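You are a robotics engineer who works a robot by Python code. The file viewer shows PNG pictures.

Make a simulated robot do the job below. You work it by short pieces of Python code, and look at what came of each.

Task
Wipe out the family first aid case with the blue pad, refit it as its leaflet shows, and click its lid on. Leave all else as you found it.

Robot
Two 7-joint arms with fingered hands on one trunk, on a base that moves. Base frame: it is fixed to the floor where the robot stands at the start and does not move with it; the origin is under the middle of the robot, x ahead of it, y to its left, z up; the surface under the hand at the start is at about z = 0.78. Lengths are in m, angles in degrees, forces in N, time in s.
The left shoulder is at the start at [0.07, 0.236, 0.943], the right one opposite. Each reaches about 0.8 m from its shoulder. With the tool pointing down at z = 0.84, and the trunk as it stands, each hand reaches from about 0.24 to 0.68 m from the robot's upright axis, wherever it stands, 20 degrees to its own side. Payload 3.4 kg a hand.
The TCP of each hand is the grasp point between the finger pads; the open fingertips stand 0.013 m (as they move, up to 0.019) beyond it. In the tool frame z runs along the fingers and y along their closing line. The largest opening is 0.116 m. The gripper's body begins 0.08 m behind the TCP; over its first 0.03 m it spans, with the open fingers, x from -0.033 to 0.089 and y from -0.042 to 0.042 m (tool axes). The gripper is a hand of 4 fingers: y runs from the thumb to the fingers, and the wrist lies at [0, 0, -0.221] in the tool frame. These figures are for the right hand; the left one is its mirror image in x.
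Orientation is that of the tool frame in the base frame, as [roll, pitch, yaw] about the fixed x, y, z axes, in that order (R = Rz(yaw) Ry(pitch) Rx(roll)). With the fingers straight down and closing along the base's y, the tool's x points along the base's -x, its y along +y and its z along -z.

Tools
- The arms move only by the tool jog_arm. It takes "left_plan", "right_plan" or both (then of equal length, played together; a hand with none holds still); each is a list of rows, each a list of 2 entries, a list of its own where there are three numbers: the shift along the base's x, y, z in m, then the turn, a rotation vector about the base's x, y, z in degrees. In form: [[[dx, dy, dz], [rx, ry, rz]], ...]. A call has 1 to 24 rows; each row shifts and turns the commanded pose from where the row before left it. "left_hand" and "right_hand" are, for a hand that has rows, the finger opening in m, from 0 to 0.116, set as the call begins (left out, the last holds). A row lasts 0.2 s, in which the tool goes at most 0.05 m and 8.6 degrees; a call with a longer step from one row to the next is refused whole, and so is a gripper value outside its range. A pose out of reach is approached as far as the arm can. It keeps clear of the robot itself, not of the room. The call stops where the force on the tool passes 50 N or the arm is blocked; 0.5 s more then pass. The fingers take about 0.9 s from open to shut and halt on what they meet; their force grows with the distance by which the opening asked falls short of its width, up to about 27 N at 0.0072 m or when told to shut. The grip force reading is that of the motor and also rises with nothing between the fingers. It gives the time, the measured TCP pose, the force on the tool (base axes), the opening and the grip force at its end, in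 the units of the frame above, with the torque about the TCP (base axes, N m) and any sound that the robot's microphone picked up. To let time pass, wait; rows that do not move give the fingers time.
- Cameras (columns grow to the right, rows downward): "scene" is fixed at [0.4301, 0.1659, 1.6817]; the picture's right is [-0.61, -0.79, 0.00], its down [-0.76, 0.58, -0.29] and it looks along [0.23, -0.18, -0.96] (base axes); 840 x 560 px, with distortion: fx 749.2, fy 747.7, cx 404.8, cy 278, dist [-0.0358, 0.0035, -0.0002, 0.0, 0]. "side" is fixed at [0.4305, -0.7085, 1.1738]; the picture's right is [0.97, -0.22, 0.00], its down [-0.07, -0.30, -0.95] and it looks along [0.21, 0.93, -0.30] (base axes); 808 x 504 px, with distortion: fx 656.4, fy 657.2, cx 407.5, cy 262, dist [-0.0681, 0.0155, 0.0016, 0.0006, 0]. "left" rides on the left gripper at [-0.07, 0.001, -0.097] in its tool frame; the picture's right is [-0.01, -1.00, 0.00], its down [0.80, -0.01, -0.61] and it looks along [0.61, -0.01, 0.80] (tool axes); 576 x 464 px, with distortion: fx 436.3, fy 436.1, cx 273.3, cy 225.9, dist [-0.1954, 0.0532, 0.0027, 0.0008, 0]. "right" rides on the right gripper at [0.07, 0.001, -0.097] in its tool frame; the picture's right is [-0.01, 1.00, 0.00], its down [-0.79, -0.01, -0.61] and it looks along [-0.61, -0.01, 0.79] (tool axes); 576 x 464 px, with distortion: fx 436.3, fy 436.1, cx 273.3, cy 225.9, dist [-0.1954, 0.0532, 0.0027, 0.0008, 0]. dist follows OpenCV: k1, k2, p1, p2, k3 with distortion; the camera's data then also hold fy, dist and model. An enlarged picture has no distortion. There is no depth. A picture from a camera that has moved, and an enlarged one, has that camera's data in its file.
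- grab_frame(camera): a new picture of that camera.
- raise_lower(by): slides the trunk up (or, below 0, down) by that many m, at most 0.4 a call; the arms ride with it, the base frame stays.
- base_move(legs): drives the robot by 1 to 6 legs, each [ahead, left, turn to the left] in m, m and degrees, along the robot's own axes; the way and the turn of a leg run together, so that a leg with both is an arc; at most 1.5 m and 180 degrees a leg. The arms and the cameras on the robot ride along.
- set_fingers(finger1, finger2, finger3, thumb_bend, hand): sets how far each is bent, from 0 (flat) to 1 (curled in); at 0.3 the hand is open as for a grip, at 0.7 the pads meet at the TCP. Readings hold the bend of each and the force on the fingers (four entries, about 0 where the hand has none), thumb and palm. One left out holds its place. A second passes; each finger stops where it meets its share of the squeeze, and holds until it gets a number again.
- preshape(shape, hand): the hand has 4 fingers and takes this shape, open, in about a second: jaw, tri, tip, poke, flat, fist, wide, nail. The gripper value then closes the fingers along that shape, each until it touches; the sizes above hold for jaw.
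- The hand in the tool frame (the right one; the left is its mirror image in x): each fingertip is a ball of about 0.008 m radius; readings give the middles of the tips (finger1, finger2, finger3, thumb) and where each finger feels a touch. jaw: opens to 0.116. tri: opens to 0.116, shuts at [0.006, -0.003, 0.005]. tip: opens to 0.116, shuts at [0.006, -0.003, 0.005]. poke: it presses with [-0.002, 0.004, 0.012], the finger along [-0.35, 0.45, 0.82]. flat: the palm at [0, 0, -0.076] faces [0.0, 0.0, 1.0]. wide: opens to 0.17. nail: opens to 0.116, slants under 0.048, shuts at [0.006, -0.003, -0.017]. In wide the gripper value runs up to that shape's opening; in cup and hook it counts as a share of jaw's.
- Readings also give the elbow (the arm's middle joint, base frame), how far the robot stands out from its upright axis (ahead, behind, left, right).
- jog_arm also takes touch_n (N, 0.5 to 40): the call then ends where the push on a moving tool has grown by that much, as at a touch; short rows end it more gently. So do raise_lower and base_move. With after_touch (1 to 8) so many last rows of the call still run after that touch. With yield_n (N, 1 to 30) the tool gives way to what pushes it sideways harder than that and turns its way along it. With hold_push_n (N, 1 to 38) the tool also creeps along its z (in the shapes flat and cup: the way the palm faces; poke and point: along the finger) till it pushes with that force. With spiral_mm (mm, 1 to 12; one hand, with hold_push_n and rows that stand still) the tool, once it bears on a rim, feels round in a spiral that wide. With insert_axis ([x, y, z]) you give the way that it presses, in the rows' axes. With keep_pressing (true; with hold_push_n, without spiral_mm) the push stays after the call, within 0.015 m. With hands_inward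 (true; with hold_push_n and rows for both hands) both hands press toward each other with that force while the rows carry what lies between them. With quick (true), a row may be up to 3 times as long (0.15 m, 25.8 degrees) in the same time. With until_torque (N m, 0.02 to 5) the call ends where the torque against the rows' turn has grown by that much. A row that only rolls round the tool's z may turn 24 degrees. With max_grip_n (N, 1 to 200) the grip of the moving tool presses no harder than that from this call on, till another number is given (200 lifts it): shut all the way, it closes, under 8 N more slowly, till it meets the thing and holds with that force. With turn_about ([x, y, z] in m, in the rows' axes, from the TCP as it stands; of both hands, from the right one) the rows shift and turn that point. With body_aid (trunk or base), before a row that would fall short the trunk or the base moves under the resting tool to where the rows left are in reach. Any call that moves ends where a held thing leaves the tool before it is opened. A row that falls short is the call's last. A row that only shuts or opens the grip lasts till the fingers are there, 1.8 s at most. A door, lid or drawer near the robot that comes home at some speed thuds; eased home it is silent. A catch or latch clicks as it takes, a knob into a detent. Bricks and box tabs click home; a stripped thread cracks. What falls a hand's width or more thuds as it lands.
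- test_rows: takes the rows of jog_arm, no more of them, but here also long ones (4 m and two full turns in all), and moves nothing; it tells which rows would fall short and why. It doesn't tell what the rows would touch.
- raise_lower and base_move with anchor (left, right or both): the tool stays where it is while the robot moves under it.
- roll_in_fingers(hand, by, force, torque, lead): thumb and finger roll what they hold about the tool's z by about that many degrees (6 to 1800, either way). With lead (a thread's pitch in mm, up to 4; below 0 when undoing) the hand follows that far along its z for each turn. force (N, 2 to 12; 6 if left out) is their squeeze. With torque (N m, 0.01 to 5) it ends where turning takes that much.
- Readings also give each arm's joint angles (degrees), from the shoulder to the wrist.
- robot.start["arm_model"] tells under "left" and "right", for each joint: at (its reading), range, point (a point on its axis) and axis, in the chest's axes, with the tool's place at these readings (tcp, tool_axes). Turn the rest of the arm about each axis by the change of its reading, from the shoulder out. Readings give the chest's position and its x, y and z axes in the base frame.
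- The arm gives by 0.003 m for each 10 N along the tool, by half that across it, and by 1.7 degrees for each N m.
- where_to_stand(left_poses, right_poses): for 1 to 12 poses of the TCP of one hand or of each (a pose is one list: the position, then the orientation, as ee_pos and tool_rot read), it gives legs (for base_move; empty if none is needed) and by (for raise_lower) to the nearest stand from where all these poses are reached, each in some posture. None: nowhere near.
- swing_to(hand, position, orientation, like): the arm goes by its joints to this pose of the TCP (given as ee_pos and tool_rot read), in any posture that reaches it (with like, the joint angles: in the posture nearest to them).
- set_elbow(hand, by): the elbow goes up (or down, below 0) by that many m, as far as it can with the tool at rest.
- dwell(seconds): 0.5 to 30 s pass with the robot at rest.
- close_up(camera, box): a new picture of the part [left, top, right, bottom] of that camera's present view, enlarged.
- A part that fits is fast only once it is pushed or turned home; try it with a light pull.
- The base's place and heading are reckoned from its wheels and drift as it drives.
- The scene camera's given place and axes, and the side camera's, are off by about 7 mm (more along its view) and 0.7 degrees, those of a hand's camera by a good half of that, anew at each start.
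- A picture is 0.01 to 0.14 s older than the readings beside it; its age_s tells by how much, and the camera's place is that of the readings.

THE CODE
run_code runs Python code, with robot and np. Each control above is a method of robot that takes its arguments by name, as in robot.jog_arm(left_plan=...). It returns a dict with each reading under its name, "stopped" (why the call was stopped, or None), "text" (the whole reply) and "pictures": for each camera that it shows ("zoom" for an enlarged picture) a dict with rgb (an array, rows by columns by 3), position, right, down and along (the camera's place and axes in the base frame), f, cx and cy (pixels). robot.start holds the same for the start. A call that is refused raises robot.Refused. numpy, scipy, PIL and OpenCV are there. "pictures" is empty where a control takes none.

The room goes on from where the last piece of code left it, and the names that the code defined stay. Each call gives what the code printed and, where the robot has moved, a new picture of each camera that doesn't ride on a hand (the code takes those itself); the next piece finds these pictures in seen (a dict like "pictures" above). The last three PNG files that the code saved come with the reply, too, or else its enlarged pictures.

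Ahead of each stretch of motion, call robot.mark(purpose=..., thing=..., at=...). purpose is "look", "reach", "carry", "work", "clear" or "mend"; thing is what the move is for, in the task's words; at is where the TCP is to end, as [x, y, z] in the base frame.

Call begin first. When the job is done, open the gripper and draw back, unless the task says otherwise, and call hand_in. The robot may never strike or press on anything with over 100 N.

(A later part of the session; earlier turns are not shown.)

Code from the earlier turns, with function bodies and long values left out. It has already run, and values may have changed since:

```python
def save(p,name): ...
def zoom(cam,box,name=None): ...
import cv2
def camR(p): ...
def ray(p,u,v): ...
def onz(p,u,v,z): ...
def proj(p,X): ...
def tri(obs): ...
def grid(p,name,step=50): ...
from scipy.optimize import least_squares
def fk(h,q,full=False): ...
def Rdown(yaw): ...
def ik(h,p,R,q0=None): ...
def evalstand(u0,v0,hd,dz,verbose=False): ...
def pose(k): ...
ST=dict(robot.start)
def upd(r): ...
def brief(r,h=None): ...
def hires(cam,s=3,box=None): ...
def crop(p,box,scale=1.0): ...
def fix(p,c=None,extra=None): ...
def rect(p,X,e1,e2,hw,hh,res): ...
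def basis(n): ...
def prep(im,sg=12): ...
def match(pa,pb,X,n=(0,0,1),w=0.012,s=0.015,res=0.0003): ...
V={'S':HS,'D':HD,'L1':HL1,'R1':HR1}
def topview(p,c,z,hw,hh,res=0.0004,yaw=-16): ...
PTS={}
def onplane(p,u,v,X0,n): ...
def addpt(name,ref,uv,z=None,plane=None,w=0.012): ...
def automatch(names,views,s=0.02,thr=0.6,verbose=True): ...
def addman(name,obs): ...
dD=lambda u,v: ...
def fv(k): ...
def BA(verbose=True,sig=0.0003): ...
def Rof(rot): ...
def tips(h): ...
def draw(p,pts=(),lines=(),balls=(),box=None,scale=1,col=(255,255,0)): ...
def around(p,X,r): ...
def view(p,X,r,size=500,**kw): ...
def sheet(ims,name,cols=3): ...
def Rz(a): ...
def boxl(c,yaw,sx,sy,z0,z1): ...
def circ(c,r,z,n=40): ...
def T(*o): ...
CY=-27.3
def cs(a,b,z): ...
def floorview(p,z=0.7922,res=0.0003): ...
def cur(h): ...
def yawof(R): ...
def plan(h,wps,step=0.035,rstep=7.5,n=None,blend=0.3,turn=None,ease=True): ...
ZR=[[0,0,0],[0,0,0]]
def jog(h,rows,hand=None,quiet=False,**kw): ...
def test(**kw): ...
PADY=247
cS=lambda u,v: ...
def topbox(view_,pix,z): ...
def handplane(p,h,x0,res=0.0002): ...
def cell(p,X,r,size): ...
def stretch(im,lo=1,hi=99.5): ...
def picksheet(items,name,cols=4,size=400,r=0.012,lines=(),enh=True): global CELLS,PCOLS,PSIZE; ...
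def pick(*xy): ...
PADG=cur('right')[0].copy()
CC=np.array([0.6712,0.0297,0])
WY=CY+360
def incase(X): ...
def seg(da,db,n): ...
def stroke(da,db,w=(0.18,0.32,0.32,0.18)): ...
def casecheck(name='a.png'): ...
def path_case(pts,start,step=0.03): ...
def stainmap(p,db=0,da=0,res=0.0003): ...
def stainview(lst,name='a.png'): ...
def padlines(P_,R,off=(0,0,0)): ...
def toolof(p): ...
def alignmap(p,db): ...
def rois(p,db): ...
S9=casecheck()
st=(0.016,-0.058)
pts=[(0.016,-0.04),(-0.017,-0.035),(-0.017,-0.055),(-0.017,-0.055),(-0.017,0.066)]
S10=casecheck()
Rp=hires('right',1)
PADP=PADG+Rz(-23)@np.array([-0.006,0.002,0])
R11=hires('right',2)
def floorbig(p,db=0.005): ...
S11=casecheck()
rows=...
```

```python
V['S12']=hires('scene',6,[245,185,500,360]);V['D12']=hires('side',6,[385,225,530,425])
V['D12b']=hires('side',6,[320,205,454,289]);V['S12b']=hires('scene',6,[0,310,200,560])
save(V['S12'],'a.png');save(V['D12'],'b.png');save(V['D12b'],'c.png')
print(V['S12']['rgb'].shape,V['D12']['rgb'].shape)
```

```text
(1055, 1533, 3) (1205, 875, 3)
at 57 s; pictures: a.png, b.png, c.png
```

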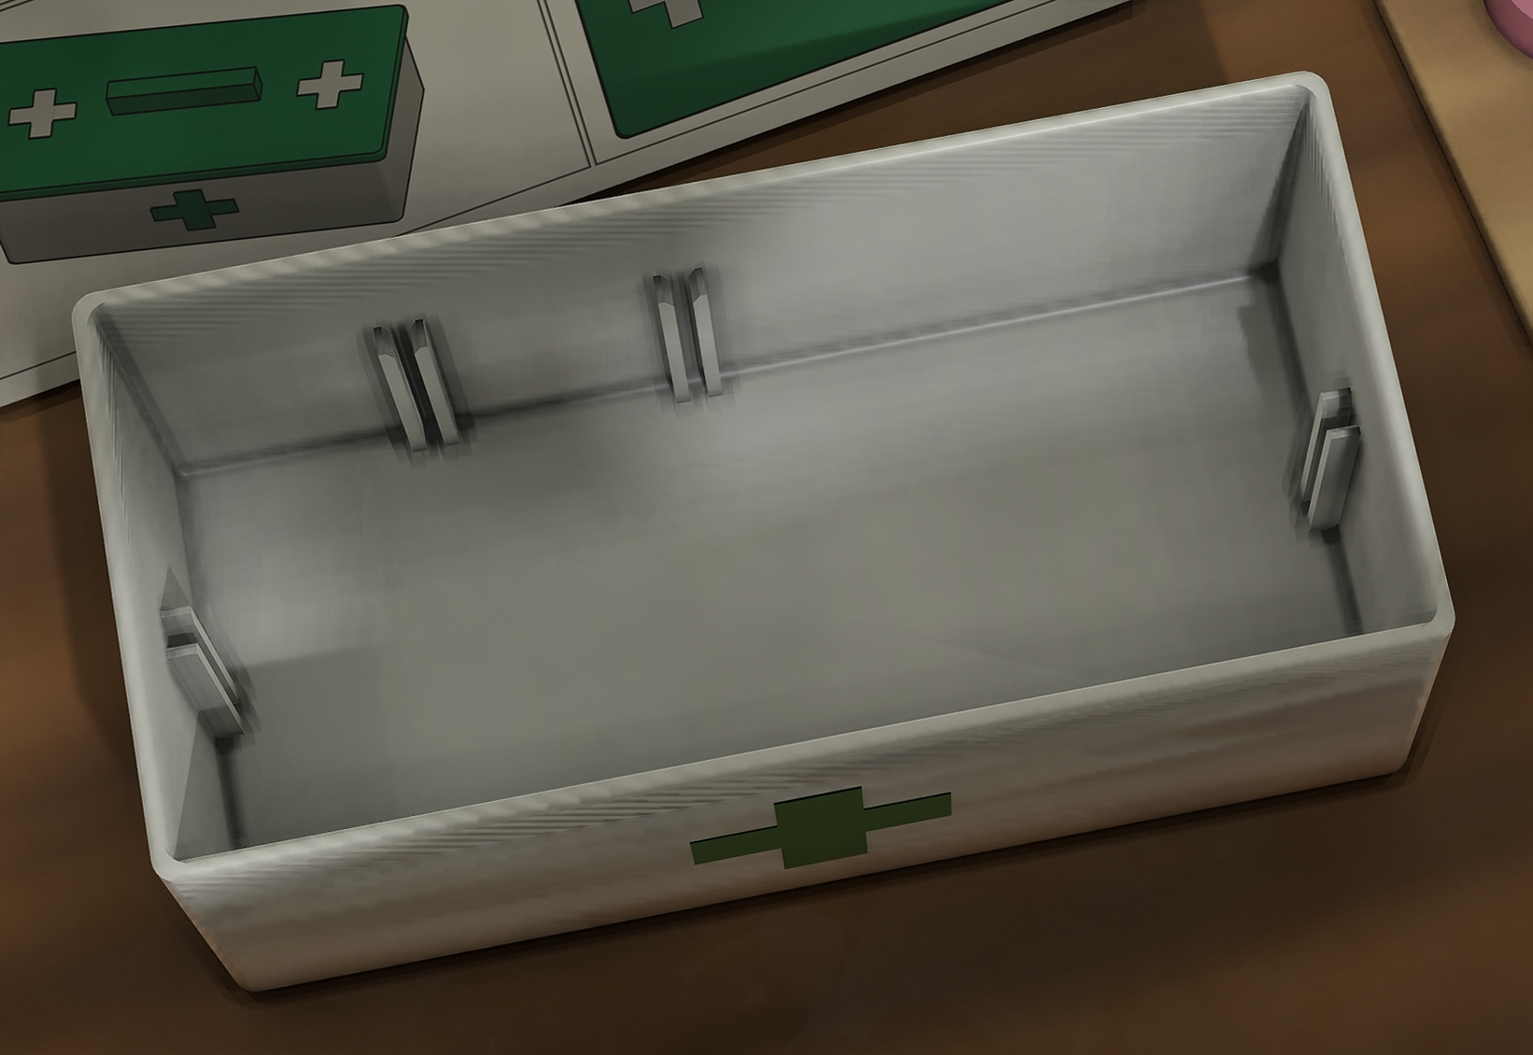

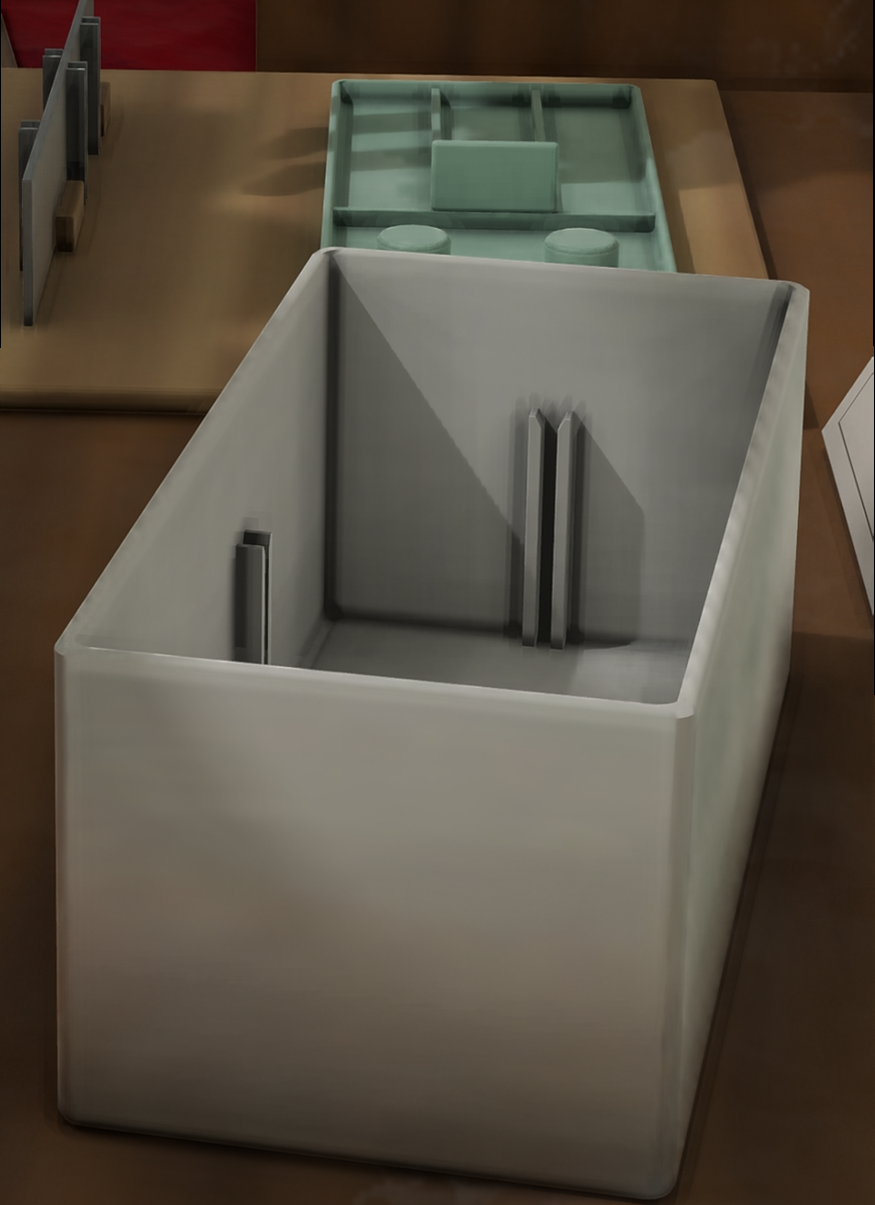

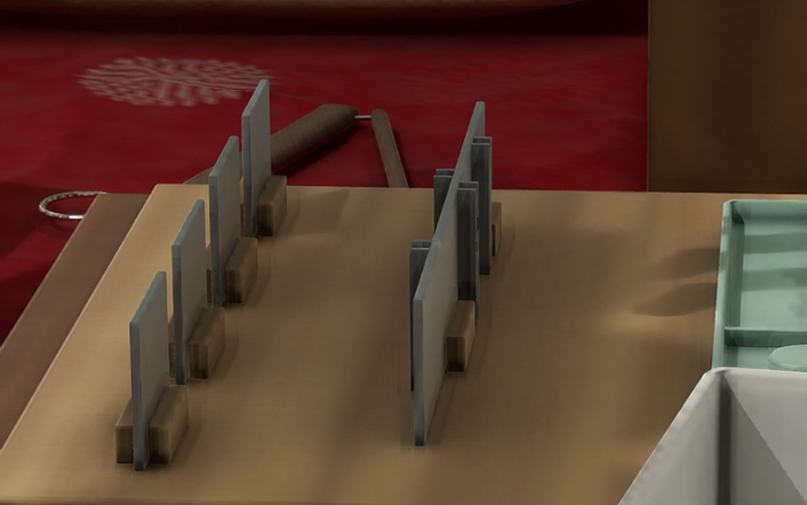

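```python
from scipy.ndimage import map_coordinates
def edgefit(model,x0,free,views,win=0.002,iters=3,ns=25,verbose=True,prior=None):
    """model(x)-> dict name:(A,B); views: list of (picture,[names])"""
    x=np.array(x0,float);G=[cv2.GaussianBlur(np.log(np.asarray(p['rgb'],np.float32)+15),(0,0),1.0) for p,_ in views]
    for it in range(iters):
        M=model(x);obs=[]
        for (p,names),g in zip(views,G):
            for nm in names:
                t0,t1=0.06,0.94
                if isinstance(nm,tuple): nm,t0,t1=nm
                A,B=M[nm]
                for t in np.linspace(t0,t1,ns):
                    X=A+(B-A)*t;dep=(X-p['position'])@p['along']
                    if dep<0.02: continue
                    uv=proj(p,X);d=proj(p,X+(B-A)*0.01)-uv;d/=np.linalg.norm(d);n=np.array([-d[1],d[0]])
                    if not(5<uv[0]<g.shape[1]-5 and 5<uv[1]<g.shape[0]-5):continue
                    w=max(2.0,win/(1+it*0.7)*p['f']/dep);s=np.arange(-w,w+.1,0.25)
                    pr=np.mean([np.stack([map_coordinates(g[...,c],[uv[1]+s*n[1]+k*d[1],uv[0]+s*n[0]+k*d[0]],order=1) for c in range(3)],1) for k in(-3,-1.5,0,1.5,3)],0)
                    gr=np.linalg.norm(np.gradient(pr,axis=0),axis=1);gr=np.convolve(gr,np.ones(5)/5,'same');j=gr.argmax()
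                    if 1<j<len(s)-2 and gr[j]>0.003: obs.append((p,nm,t,uv+s[j]*n,n,dep/p['f']))
        def res(y):
            xx=x.copy();xx[free]=y;M=model(xx)
            r=np.array([((proj(p,M[nm][0]+(M[nm][1]-M[nm][0])*t)-uv)@n)*k*1000 for p,nm,t,uv,n,k in obs])
            if prior is not None: r=np.r_[r,(xx-np.array(x0))[free]/np.array(prior)[free]*0.3]
            return r
        s_=least_squares(res,x[free],loss='soft_l1',f_scale=0.15,x_scale=0.001);x[free]=s_.x
    if verbose:
        d={}
        for o,r_ in zip(obs,s_.fun): d.setdefault((o[0]['cam'],o[1]),[]).append(r_)
        print({k[0][:2]+':'+k[1]:(len(v),round(float(np.median(v)),2),round(float(np.std(v)),2)) for k,v in d.items()})
    return x
def casemodel(x):
    cx,cy,yaw,W,L,t,zt,zb=x;R=Rz(yaw);f=lambda a,b,z:np.array([cx,cy,0])+R@np.array([a,b,0])+[0,0,z]
    w,l=W/2,L/2;M={}
    for s,k,z in(('o',0,zt),('i',t,zt),('b',0,zb)):
        M[s+'B']=(f(w-k,l-k,z),f(w-k,-l+k,z));M[s+'F']=(f(-w+k,l-k,z),f(-w+k,-l+k,z));M[s+'L']=(f(-w+k,l-k,z),f(w-k,l-k,z));M[s+'R']=(f(-w+k,-l+k,z),f(w-k,-l+k,z))
    return M
c0=cs(0,0.0055,0)
XC=edgefit(casemodel,[c0[0],c0[1],CY,0.118,0.249,0.0035,0.8805,0.7805],[0,1,2,3,4,5,6],[(fv('S12'),['oB','oL','oR','iF']),(fv('D12'),['oL','oF','iR','iB'])],win=0.003)
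print(XC)
CC=np.array([XC[0],XC[1],0]);CY=XC[2]
def TC(*o):
    X,e=T(*o);return (incase(X)*1000).round(1),(e*1000).round(2)
print('left ribs inner top corners: front',TC(('S12',196,645),('D12',533,411)),'back',TC(('S12',190,607),('D12',569,414)))
print('left ribs bottom: front outer',TC(('S12',243,732),('D12',522,645)))
def onb(k,u,v,b): return (incase(onplane(fv(k),u,v,cs(0,b,0),Rz(CY)[:,1]))*1000).round(1)
def ona(k,u,v,a): return (incase(onplane(fv(k),u,v,cs(a,0,0),Rz(CY)[:,0]))*1000).round(1)
def onzc(k,u,v,z): return (incase(onz(fv(k),u,v,z))*1000).round(1)
for uv in[(522,645),(536,646),(551,648),(565,649),(529,414),(542,431),(557,432),(572,416)]: print(uv,onb('D12',*uv,0.1145))
for uv in[(414,452),(428,450),(444,446),(459,444),(676,403),(690,400),(708,397),(722,394)]: print(uv,onzc('S12',*uv,0.7852))
for uv in[(378,356),(414,347),(659,304),(706,295),(374,328),(425,320),(653,277),(702,268)]: print(uv,ona('S12',*uv,0.049),ona('S12',*uv,0.055))
for uv in[(1323,393),(1329,432),(1350,389),(1358,427)]: print(uv,onzc('S12',*uv,0.845))
```

```text
{'sc:oB': (25, 0.12, 0.15), 'sc:oL': (25, -0.03, 0.02), 'sc:oR': (25, 0.05, 0.04), 'sc:iF': (25, -0.02, 0.03), 'si:oL': (25, 0.11, 0.09), 'si:oF': (25, 0.05, 0.05), 'si:iR': (25, -0.12, 0.04), 'si:iB': (25, -0.09, 0.05)}
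[  0.6741   0.0349 -27.1691   0.118    0.248    0.0032   0.8804   0.7805]
left ribs inner top corners: front (array([ -3.9, 113.9, 846. ]), array([0.01, 0.01])) back (array([  4.5, 114. , 845.8]), array([0.33, 0.33]))
left ribs bottom: front outer (array([ -4.6, 114.3, 784.8]), array([0.09, 0.09]))
(522, 645) [ -4.7 114.5 784.6]
(536, 646) [ -1.3 114.5 784.7]
(551, 648) [  2.4 114.5 784.6]
(565, 649) [  5.8 114.5 784.7]
(529, 414) [ -4.9 114.5 844.9]
(542, 431) [ -1.6 114.5 840.9]
(557, 432) [  2.  114.5 841. ]
(572, 416) [  5.5 114.5 845.4]
(414, 452) [ 49.5  69.5 785.2]
(428, 450) [ 49.4  66.5 785.2]
(444, 446) [ 49.6  63.  785.2]
(459, 444) [ 49.5  59.8 785.2]
(676, 403) [ 49.5  12.7 785.2]
(690, 400) [ 49.6   9.7 785.2]
(708, 397) [ 49.6   5.8 785.2]
(722, 394) [ 49.6   2.7 785.2]
(378, 356) [ 49.   69.5 845.6] [ 55.   70.5 830.2]
(414, 347) [ 49.   62.  846.8] [ 55.   63.  831.5]
(659, 304) [ 49.   12.3 845.5] [ 55.   12.3 830.1]
(706, 295) [ 49.    2.7 845.6] [ 55.    2.6 830.3]
(374, 328) [ 49.   68.3 860.8] [ 55.   69.3 845.8]
(425, 320) [ 49.   58.2 860.1] [ 55.   59.1 845. ]
(653, 277) [ 49.   12.5 860.5] [ 55.   12.5 845.4]
(702, 268) [ 49.    2.6 860.4] [ 55.    2.5 845.3]
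(1323, 393) [   4.5 -114.5  845. ]
(1329, 432) [  -3.8 -113.8  845. ]
(1350, 389) [   4.3 -119.9  845. ]
(1358, 427) [  -3.9 -119.7  845. ]
at 57 s; pictures: none, as the robot has not moved
```

```python
Pt=PTS['longTR']['X'];print(Pt,PTS['s1TR']['X'],PTS['s1TL']['X'])
V['L2z']=hires('left',4,[200,0,380,260])
save(crop(V['L2z'],[100,0,620,1100],1.0),'a.png')
print(V['S12b']['rgb'].shape)
save(crop(V['S12b'],[0,900,1230,1540],1.2),'b.png')
```

```text
[0.6499 0.3865 0.8345] [0.5655 0.3834 0.8345] [0.5805 0.4332 0.8336]
(1531, 1236, 3)
at 57 s; pictures: a.png, b.png
```

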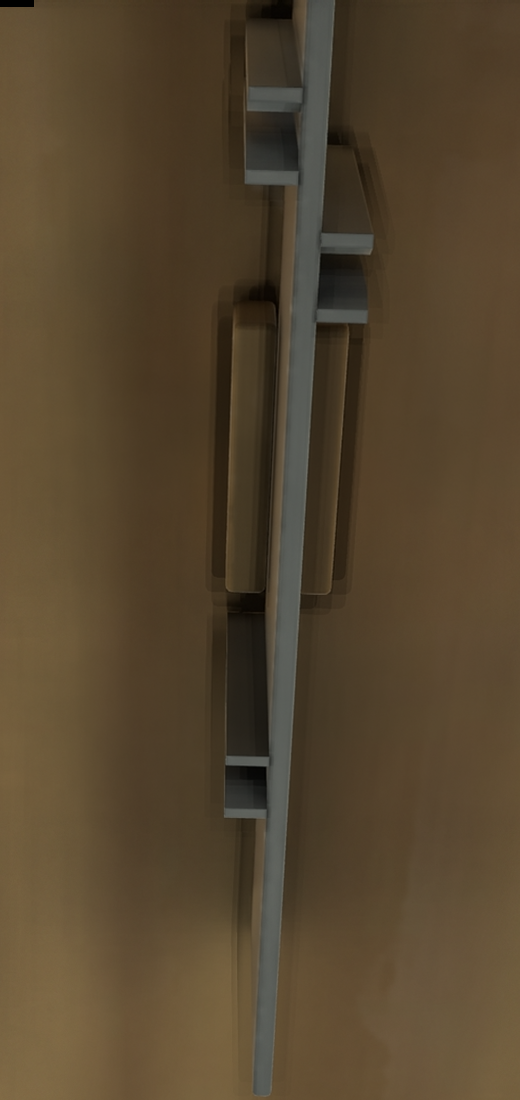

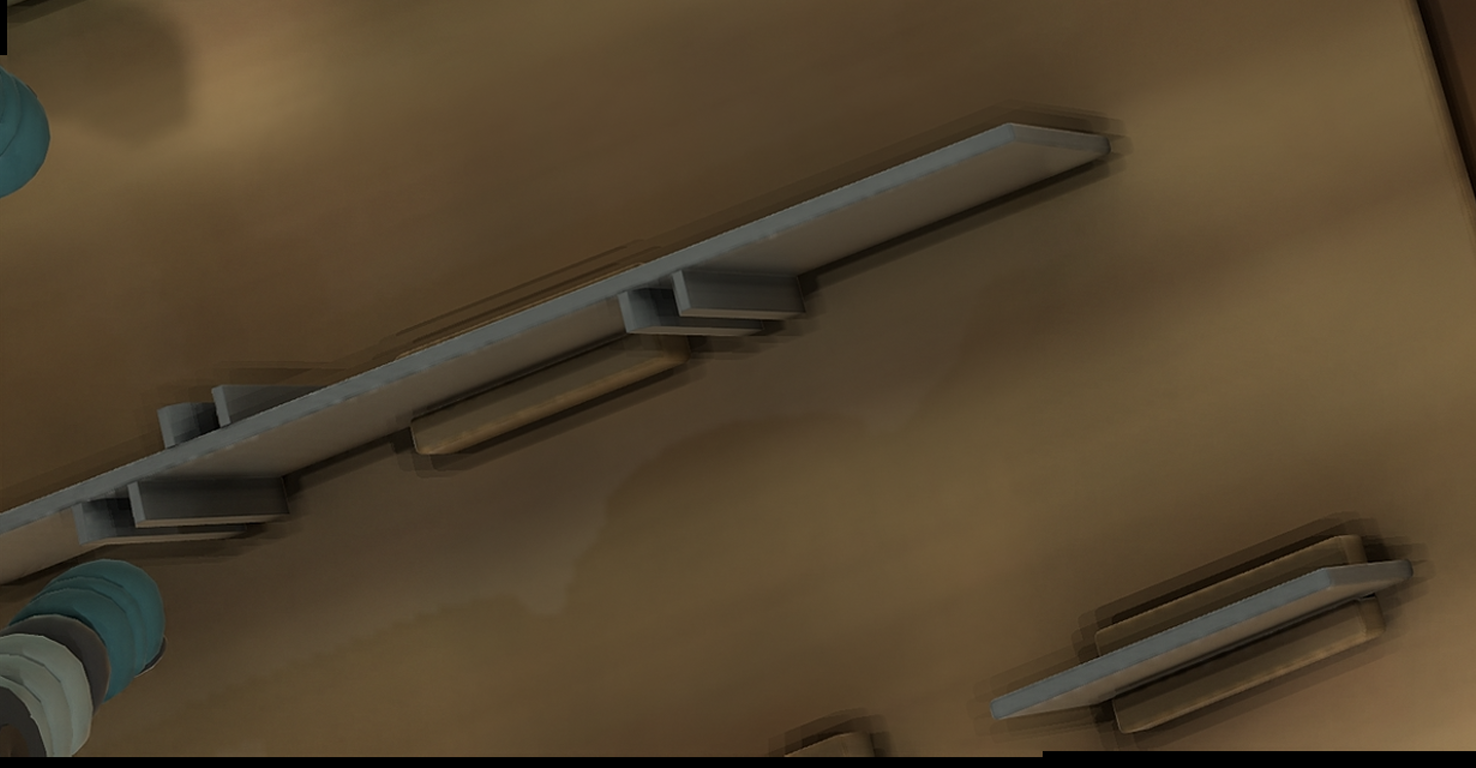

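```python
def conv(src,dst,u,v):
    a,b=V[src],V[dst];k=b['f']/a['f'];return ((u-a['cx'])*k+b['cx'],(v-a['cy'])*k+b['cy'])
sb=lambda u,v:(u/1.2,900+v/1.2);lz=lambda u,v:conv('L2z','L2',u+100,v)
for n,a,b in[('f2r',(684,316),(225,813)),('f2l',(631,334),(226,761)),('f1r',(141,526),(245,177)),('f1l',(87,544),(246,94)),('b2r',(217,387),(367,316)),('b2l',(163,407),(373,242))]:
    o={'S12b':np.array(sb(*a)),'L2':np.array(lz(*b))};X,e=tri([(fv(k),*uv) for k,uv in o.items()]);PTS[n]=dict(X=X,ref=None,obs=o)
BA()
Pt=PTS['longTR']['X']
def platemodel(x):
    cx,cy,yaw,L,t,zt,zb,lean=x;R=Rz(yaw);f=lambda a,b,z:np.array([cx,cy,0])+R@np.array([a+(z-zt)*lean,b,0])+[0,0,z]
    return dict(tB=(f(t/2,-L/2,zt),f(t/2,L/2,zt)),tF=(f(-t/2,-L/2,zt),f(-t/2,L/2,zt)),bF=(f(-t/2,-L/2,zb),f(-t/2,L/2,zb)),bB=(f(t/2,-L/2,zb),f(t/2,L/2,zb)),
      RB=(f(t/2,-L/2,zt),f(t/2,-L/2,zb)),RF=(f(-t/2,-L/2,zt),f(-t/2,-L/2,zb)),LB=(f(t/2,L/2,zt),f(t/2,L/2,zb)),LF=(f(-t/2,L/2,zt),f(-t/2,L/2,zb)),
      tR=(f(-t/2,-L/2,zt),f(t/2,-L/2,zt)),tL=(f(-t/2,L/2,zt),f(t/2,L/2,zt)),bR=(f(-t/2,-L/2,zb),f(t/2,-L/2,zb)),bL=(f(-t/2,L/2,zb),f(t/2,L/2,zb)))
d=PTS['f1l']['X']-PTS['f2r']['X'];LY=np.degrees(np.arctan2(d[1],d[0]))-90;print('yaw',LY)
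for n in['f2r','f2l','f1r','f1l','b2r','b2l']: print(n,(Rz(LY).T@(PTS[n]['X']-Pt)*1000).round(1))
far=onz(fv('D12b'),480,102,Pt[2]);print('far end',(Rz(LY).T@(far-Pt)*1000).round(1))
bot=onplane(fv('D12b'),420,445,Pt,Rz(LY)[:,1]);print('bottom',bot,(Rz(LY).T@(bot-Pt)*1000).round(1))
for uv in[(135,322),(163,272),(176,243),(200,200),(214,176),(234,137),(247,113),(265,80)]:
    X=onz(fv('D12b'),*uv,0.834);print(X,(Rz(LY).T@(X-Pt)*1000).round(1))
print(onplane(fv('D12b'),140,468,PTS['s1TR']['X'],Rz(LY)[:,1]))
```

```text
scene [0.8  0.01 0.88] [-6.1  2.8 -9.8] sd [0.19 0.13 0.07] [2.1 2.9 1.4]
side [-0.03  0.26  0.01] [-4.1 -4.4  3.7] sd [0.09 0.09 0.16] [1.5 1.5 1.4]
left [ 0.2  -0.24 -0.08] [-4.  -3.3 -1.5] sd [0.14 0.15 0.13] [0.9 0.8 0.9]
right [-0.02 -0.43 -0.26] [-0.1 -2.3 -0.6] sd [0.22 0.17 0.13] [0.8 1.  1. ]
S 34 med mm 0.06 [] 
D 26 med mm 0.05 [] 
L1 9 med mm 0.1 [] (array([ 0.1 , -0.03,  0.01]), array([-0.2, -0.6,  0. ]))
R1 11 med mm 0.06 [] (array([ 0.08,  0.01, -0.02]), array([ 0.2, -0.6,  0.3]))
R2 7 med mm 0.1 [] (array([ 0.01, -0.06, -0.05]), array([-0.4, -0.1, -0.5]))
L2 14 med mm 0.12 [] (array([-0.08, -0.  , -0.02]), array([-0. ,  0.4, -0.1]))
D2 3 med mm 0.09 [] 
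D2l 2 med mm 0.13 [] 
R3 5 med mm 0.13 [] (array([-0.09, -0.  ,  0.05]), array([0.2, 0.7, 0.2]))
S12b 6 med mm 0.18 [] 
yaw -17.204075354816297
f2r [-7.9 53.5 -0.3]
f2l [-7.8 61.8 -0.6]
f1r [ -8.1 137.6  -1.2]
f1l [ -7.9 146.   -1.7]
b2r [  7.3 122.6  -1.2]
b2l [  7.4 131.   -1.3]
far end [ -1.  237.5   0. ]
bottom [0.6503 0.3863 0.7891] [  0.3   0.  -45.4]
[0.5659 0.3849 0.834 ] [-79.9 -26.3  -0.5]
[0.581  0.4332 0.834 ] [-79.8  24.3  -0.5]
[0.5894 0.4633 0.834 ] [-80.7  55.6  -0.5]
[0.6041 0.5106 0.834 ] [-80.6 105.1  -0.5]
[0.613  0.5385 0.834 ] [-80.4 134.4  -0.5]
[0.6274 0.5868 0.834 ] [-80.9 184.8  -0.5]
[0.637  0.6183 0.834 ] [-81.  217.7  -0.5]
[0.6511 0.6641 0.834 ] [-81.1 265.6  -0.5]
[0.5659 0.3831 0.7897]
at 57 s; pictures: none, as the robot has not moved
```

```python
def both(wl,wr,step=0.035,lh=None,rh=None,**kw):
    n=max(len(plan('left',wl,step=step)),len(plan('right',wr,step=step)))
    a=dict(left_plan=plan('left',wl,n=n,step=step),right_plan=plan('right',wr,n=n,step=step))
    t=robot.test_rows(**a)['text']
    if not t.startswith('every'): print(t[:500]);return None
    if lh is not None:a['left_hand']=lh
    if rh is not None:a['right_hand']=rh
    r=upd(robot.jog_arm(**a,**kw));brief(r);return r
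robot.mark(purpose='clear',thing='blue pad',at=[0.40,-0.108,0.89])
r=jog('right',[ZR,ZR],hand=0.036)
GL=Pt+Rz(LY)@np.array([-0.0003,0.0923,0]);GL[2]=0.8305
robot.mark(purpose='reach',thing='long divider',at=GL.round(3).tolist())
p0=cur('right')[0]
r=both([(GL+[0,0,0.05],LY+270),(GL,LY+270)],[(p0+[0,0,0.03],None),(p0+[0.012,-0.003,0.055],None)],step=0.03,lh=0.022)
print(GL)
V['L13']=hires('left',2);save(crop(V['L13'],[300,0,1050,800],1.2),'a.png')
```

```text
t=59.6 stopped=None
 right: p=[ 0.3998 -0.1087  0.841 ] rot=[-180.0, -0.2, -113.1] F=[-1.3, -0.9, 0.4] T=[0.03, 0.0, 0.02] gap=0.0365 grip=0.1 q=[66.6, 70.5, -112.7, 134.1, -129.8, 65.9, 80.9]
  ! ["right joints allow a turn about the tool's z of: [90.0, -260.0]"]
t=61.3 stopped=None
 left: p=[0.6761 0.4752 0.8309] rot=[-180.0, -0.1, -107.1] F=[0.2, -0.1, -0.7] T=[0.0, 0.01, 0.04] gap=0.0215 grip=0.0 q=[82.2, 79.0, -120.3, 103.8, -102.4, 53.6, 28.6]
 right: p=[ 0.4124 -0.1122  0.8945] rot=[-180.0, -0.2, -113.1] F=[-0.7, 0.5, -0.7] T=[-0.02, 0.01, 0.0] gap=0.0365 grip=0.1 q=[72.1, 74.5, -107.2, 139.6, -120.6, 72.5, 77.5]
[0.677  0.4746 0.8305]
at 61 s; pictures: scene, side, a.png
```

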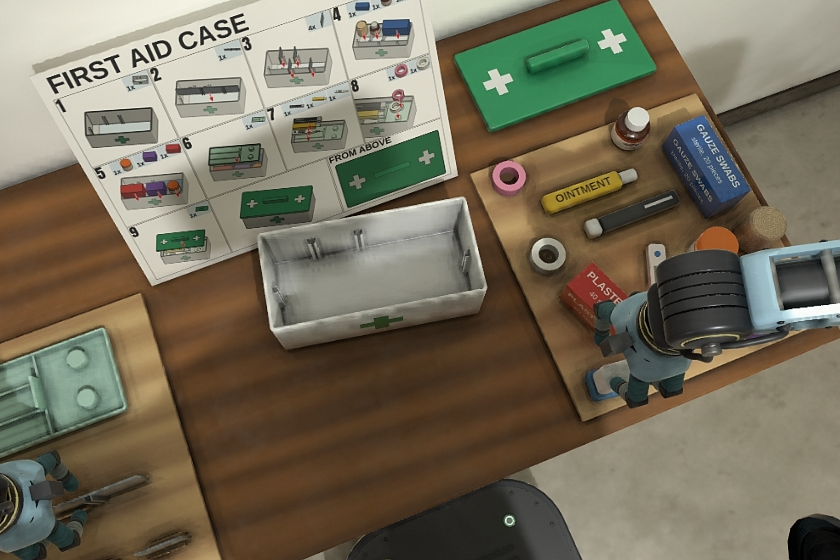

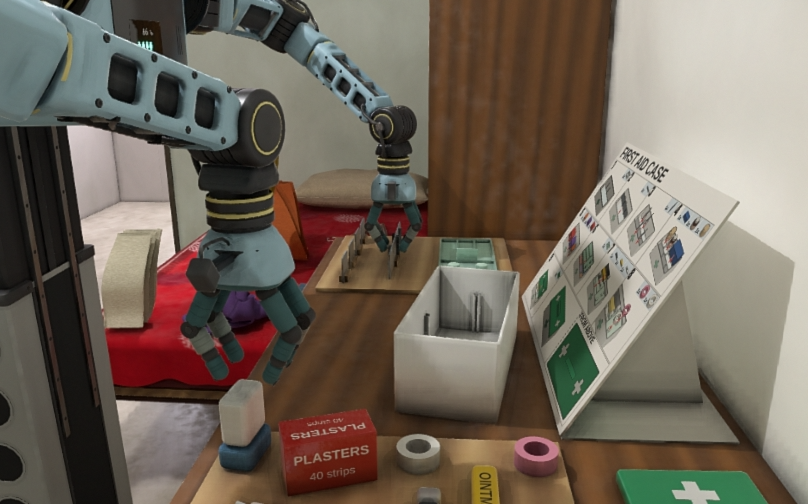

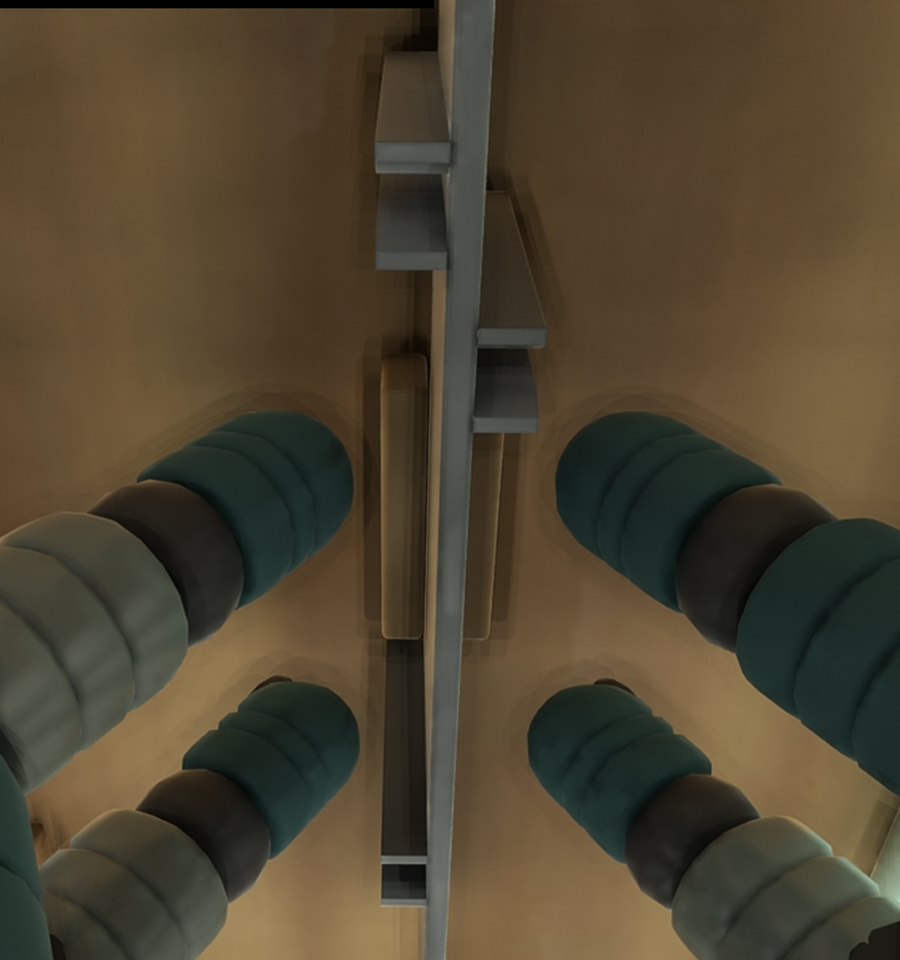

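```python
for n,(u,v) in dict(f1l=(376,151),f1r=(377,261),b2l=(545,338),b2r=(537,423),f2l=(382,860),f2r=(382,902)).items(): PTS[n]['obs']['L13']=np.array([300+u/1.2,v/1.2])
BA()
def truetool(k):
    """tool pose that goes with view k after its small correction"""
    p=V[k];a=fix(p);b=fv(k);dR=camR(b).T@camR(a);P_,R=toolof(p)
    return b['position']+dR@(P_-a['position']),dR@R
P_,R=truetool('L13');print(P_,V['L13']['tcp'])
for n in['f2r','f2l','f1r','f1l','b2r','b2l','longTR']: print(n,(R.T@(PTS[n]['X']-P_)*1000).round(1))
print(ST['left_fingertips'])
```

```text
scene [0.74 0.01 0.86] [-6.   2.1 -9.5] sd [0.19 0.13 0.07] [2.1 2.8 1.4]
side [-0.02  0.23  0.06] [-3.6 -4.1  3.9] sd [0.08 0.09 0.15] [1.5 1.5 1.3]
left [ 0.19 -0.29 -0.1 ] [-3.4 -3.4 -1.4] sd [0.13 0.14 0.13] [0.8 0.8 0.9]
right [ 0.01 -0.42 -0.26] [-0.1 -2.2 -0.3] sd [0.22 0.17 0.13] [0.8 1.  1. ]
S 34 med mm 0.06 [] 
D 26 med mm 0.04 [] 
L1 9 med mm 0.12 [] (array([ 0.09, -0.02,  0.  ]), array([-0.3, -0.5,  0. ]))
R1 11 med mm 0.06 [] (array([ 0.09,  0.02, -0.03]), array([ 0.2, -0.7,  0.3]))
R2 7 med mm 0.09 [] (array([ 0.01, -0.07, -0.05]), array([-0.4, -0.1, -0.5]))
L2 14 med mm 0.11 [] (array([-0.09, -0.02, -0.04]), array([-0.4,  0.5, -0.1]))
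D2 3 med mm 0.08 [] 
D2l 2 med mm 0.12 [] 
R3 5 med mm 0.12 [] (array([-0.1 ,  0.  ,  0.05]), array([0.2, 0.7, 0.2]))
S12b 6 med mm 0.23 [] 
L13 6 med mm 0.11 [] (array([0.02, 0.01, 0.03]), array([ 0.5, -0.2,  0. ]))
[0.6767 0.4752 0.8308] [0.6761 0.4752 0.8309]
f2r [39.4  7.1 -3.3]
f2l [31.1  7.1 -3.2]
f1r [-44.8   7.3  -2.6]
f1l [-53.2   7.2  -2. ]
b2r [-29.7  -7.9  -2.5]
b2l [-38.1  -8.   -2.4]
longTR [92.9 -0.5 -3.6]
[[-0.0187, 0.0193, 0.0034], [0.0193, 0.0189, 0.0038], [0.0191, -0.0193, 0.0047], [-0.019, -0.0186, 0.005]]
at 61 s; pictures: none, as the robot has not moved
```

```python
r=jog('left',[ZR]*3,hand=0.0);print(r['left_fingertips'],r['left_finger forces'])
tgt=cs(0.0003,-0.0264,0.930)
robot.mark(purpose='carry',thing='long divider',at=cs(0.0003,-0.0264,0.828).round(3).tolist())
p0=cur('left')[0]
r=jog('left',[[[0,0,0.008],[0,0,0]],[[0,0,0.012],[0,0,0]]]+[x for x in (lambda: (ST.__setitem__('left_ee_pos',p0+[0,0,0.02]),plan('left',[(p0+[0,-0.01,0.07],None),((0.67,0.30,0.95),CY+275),(tgt+[0,0,0.02],CY+270),(tgt,CY+270)],step=0.04))[1])()])
print(tgt,r['left_fingertips'])
V['S14']=hires('scene',6,[245,185,500,360]);V['D14']=hires('side',6,[385,215,530,385]);V['L14']=hires('left',2)
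save(crop(V['S14'],[0,0,1533,1055],0.8),'a.png');save(V['D14'],'b.png');save(crop(V['L14'],[0,0,1344,1086],0.8),'c.png')
```

```text
t=63.2 stopped=None
 left: p=[0.6763 0.4753 0.8309] rot=[-179.8, -0.1, -107.3] F=[0.9, 0.2, -1.1] T=[-0.02, 0.0, -0.08] gap=0.0001 grip=27.1 q=[82.2, 79.1, -120.3, 103.9, -102.4, 53.6, 28.5]
  ! ["left joints allow a turn about the tool's z of: [200.0, -140.0]"]
[[-0.0192, 0.0078, 0.0033], [0.0186, 0.008, 0.0039], [0.0192, -0.0037, 0.0027], [-0.0186, -0.0045, 0.0029]] [25.0, 24.5, 22.8, 0.0, 26.9, 0.0]
t=68.0 stopped=None
 left: p=[0.6629 0.0109 0.9297] rot=[180.0, 0.1, -117.1] F=[-0.9, 0.4, -0.2] T=[0.0, 0.01, -0.03] gap=0.0001 grip=26.8 q=[84.8, 2.1, -103.1, 68.3, -90.0, 75.6, 56.1]
  ! ["left joints allow a turn about the tool's z of: [220.0, -110.0]"]
[0.6623 0.0113 0.93  ] [[-0.0192, 0.0056, 0.0032], [0.0187, 0.0047, 0.003], [0.019, -0.0011, 0.0022], [-0.0189, -0.0011, 0.0025]]
at 68 s; pictures: scene, side, a.png, b.png, c.png
```

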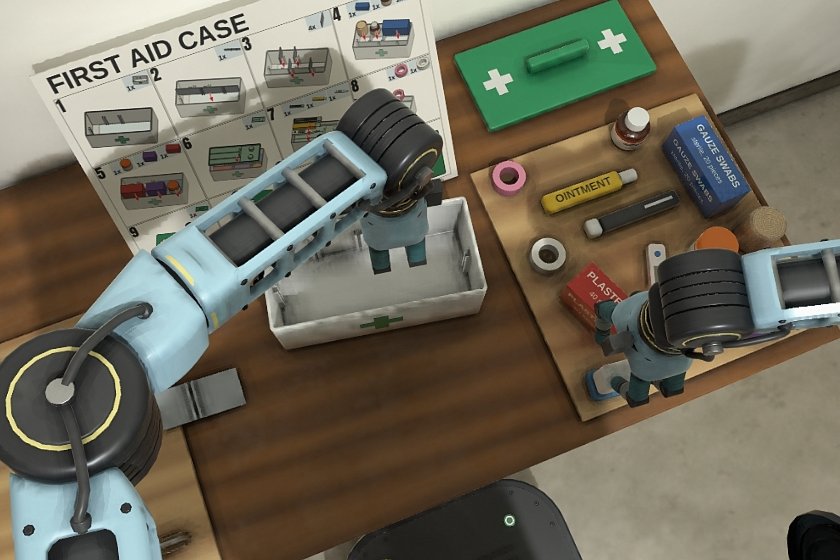

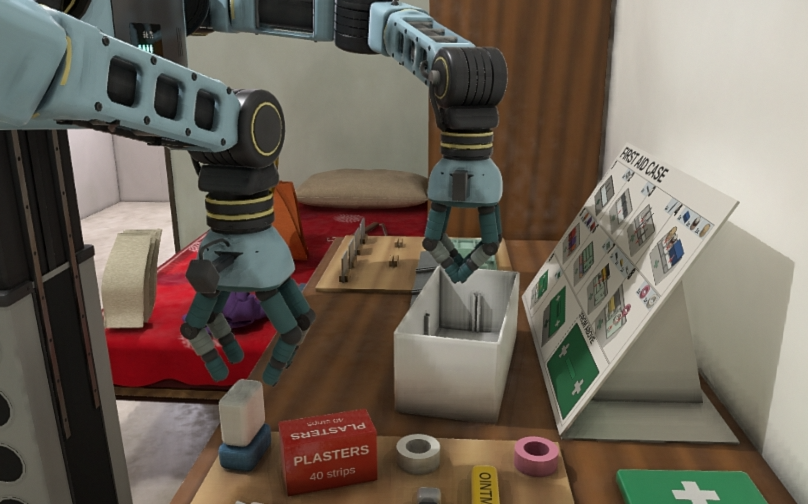

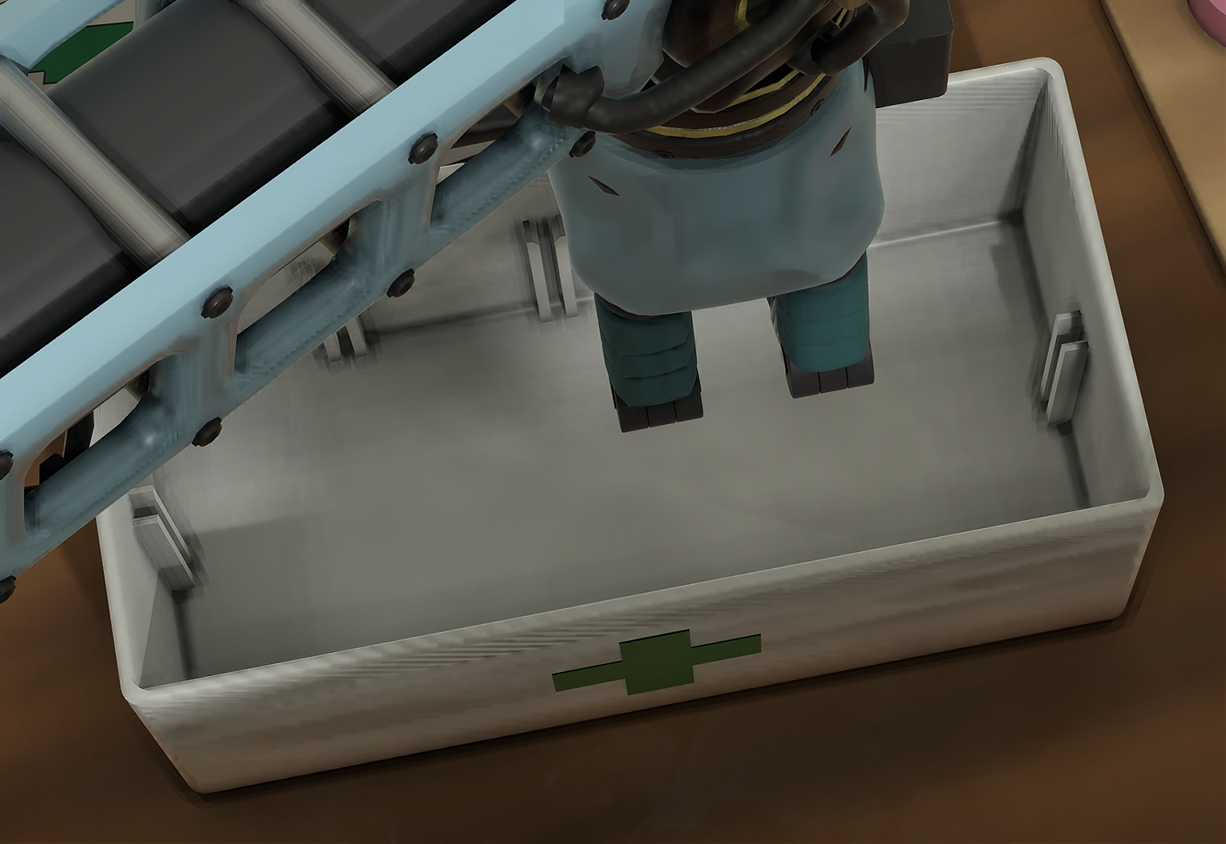

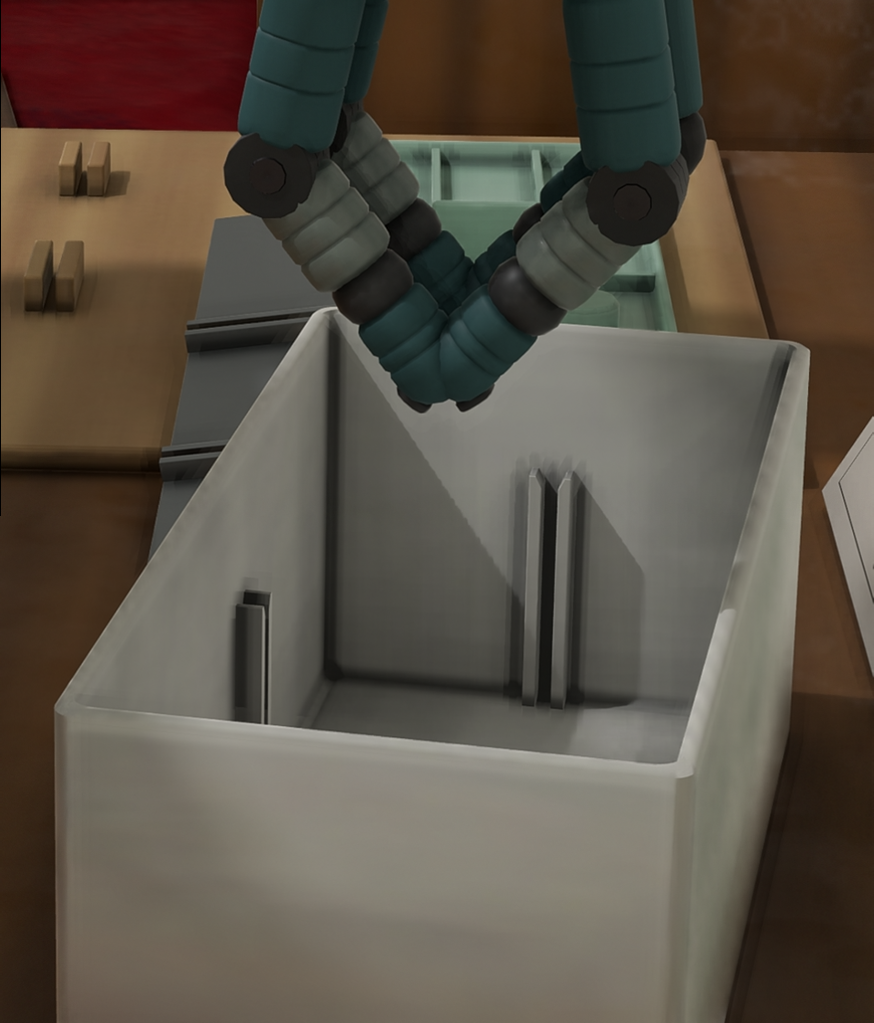

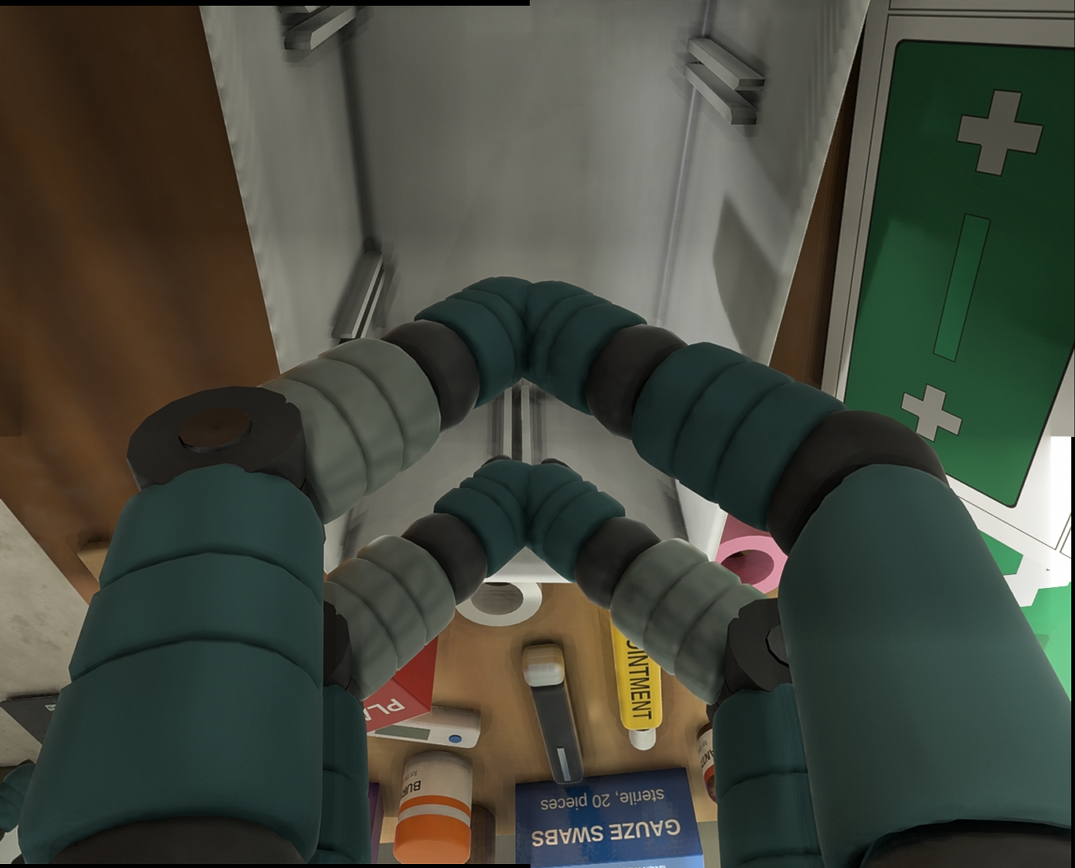

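```python
print(r['text'])
S15=hires('scene',4,[100,320,310,460]);D15=hires('side',6,[360,225,494,309])
save(S15,'a.png');save(D15,'b.png')
```

```text
t: 68.0
left_ee_pos: [0.6629, 0.0109, 0.9297]
left_tool_rot: [180.0, 0.1, -117.1]
left_ft_force: [-0.9, 0.4, -0.2]
left_torque: [0.0, 0.01, -0.03]
left_finger_gap: 0.0001
left_finger_force: 26.8
left_shape: jaw
left_bend: [0.71, 0.72, 0.74, 0.73]
left_finger forces: [0.0, 0.0, 0.1, 0.0, 0.0, 0.0]
left_fingertips: [[-0.0192, 0.0056, 0.0032], [0.0187, 0.0047, 0.003], [0.019, -0.0011, 0.0022], [-0.0189, -0.0011, 0.0025]]
left_joint angles: [84.8, 2.1, -103.1, 68.3, -90.0, 75.6, 56.1]
left_elbow: [0.5981, 0.3018, 1.2254]
right_ee_pos: [0.4115, -0.1146, 0.8947]
right_tool_rot: [-180.0, -0.1, -113.1]
right_ft_force: [-0.8, 0.7, 0.2]
right_torque: [0.0, 0.01, 0.0]
right_finger_gap: 0.0365
right_finger_force: 0.1
right_shape: jaw
right_bend: [0.58, 0.58, 0.58, 0.57]
right_finger forces: [0.0, 0.0, 0.0, 0.1, 0.0, 0.1]
right_fingertips: [[0.0189, 0.0257, 0.0042], [-0.0195, 0.0261, 0.004], [-0.0192, -0.0254, 0.004], [0.0191, -0.0269, 0.0033]]
right_joint angles: [72.4, 74.8, -106.9, 140.2, -120.2, 72.9, 77.6]
right_elbow: [0.2225, -0.3297, 1.2183]
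left joints allow a turn about the tool's z of: [220.0, -110.0]
trunk travel left (down, up): [-0.766, 0.174]
robot x, y, heading: [0.208, 0.1923, -16.5]
stands out: [0.538, 0.263, 0.294, 0.558]
chest position: [0.2101, 0.1868, 1.2571]
chest axes: [[0.9594, -0.282, -0.0025], [0.282, 0.9594, 0.0012], [0.0021, -0.0019, 1.0]]
at 68 s; pictures: a.png, b.png
```

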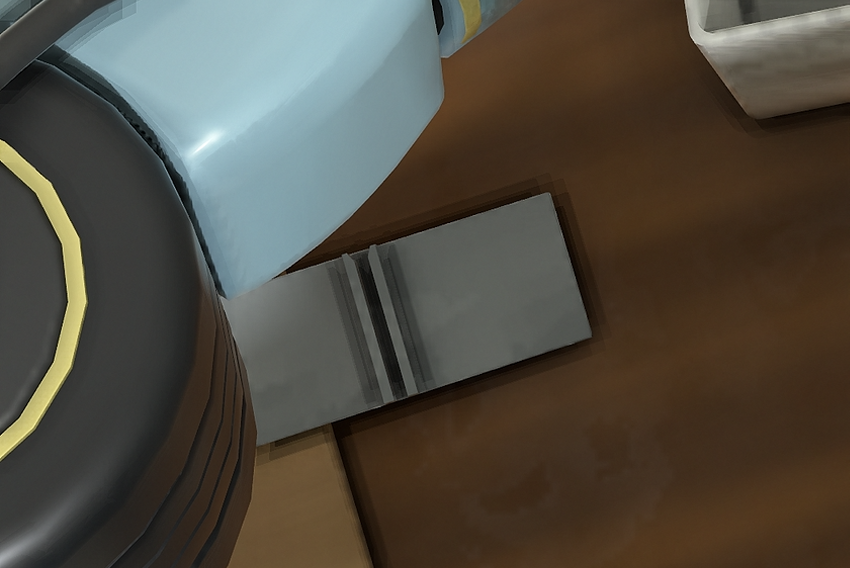

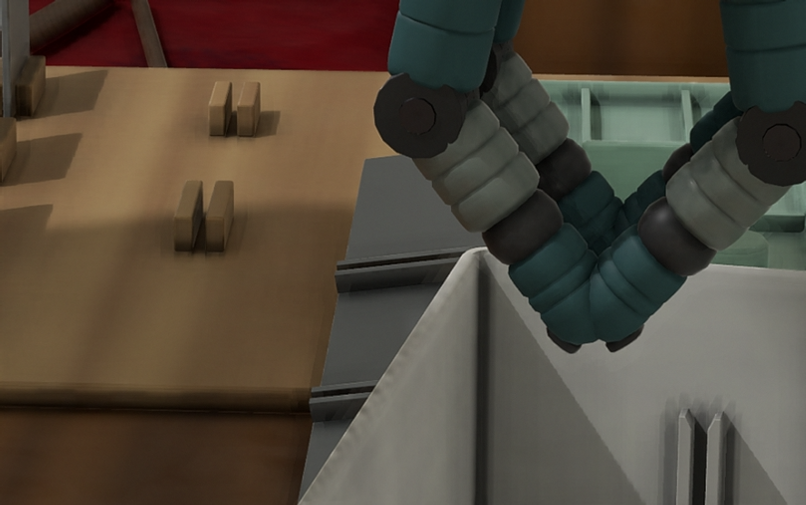

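```python
UV=Rz(-16)
def tab(u,v,z): return UV@np.array([u,v,0])+[0,0,z]
def intab(X): return UV.T@np.array(X)
for uv in[(548,193),(591,337),(375,246),(347,255),(414,395)]: print(intab(onz(fix(S15),*uv,0.795)))
robot.mark(purpose='mend',thing='long divider',at=tab(0.56,0.55,0.80).round(3).tolist())
rows=plan('left',[(cs(-0.005,0.03,0.95),CY+271),(tab(0.565,0.42,0.945),250),(tab(0.56,0.585,0.915),250)],step=0.045)
test(left_plan=rows)
r=jog('left',rows,hand=0.062)
V['S16']=hires('scene',5,[0,320,280,500]);V['D16']=hires('side',6,[350,215,484,310]);V['L16']=hires('left',2)
save(V['S16'],'a.png');save(V['D16'],'b.png');save(crop(V['L16'],[0,0,1344,1086],0.8),'c.png')
```

```text
[0.6031 0.4142 0.795 ]
[0.557  0.4161 0.795 ]
[0.6077 0.4674 0.795 ]
[0.6083 0.476  0.795 ]
[0.5608 0.4701 0.795 ]
every row is in reach
left fingertips at the last pose, as now bent (base frame): [[0.7, 0.428, 0.911], [0.688, 0.392, 0.911], [0.694, 0.39, 0.912], [0.707, 0.425, 0.912]]
t=71.4 stopped=None
 left: p=[0.6999 0.4076 0.9146] rot=[179.9, -0.2, -110.2] F=[-0.1, -0.3, 0.3] T=[0.0, -0.01, 0.01] gap=0.0625 grip=0.1 q=[89.9, 75.1, -112.4, 110.3, -98.2, 68.9, 32.9]
  ! ["left joints allow a turn about the tool's z of: [200.0, -140.0]"]
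at 71 s; pictures: scene, side, a.png, b.png, c.png
```

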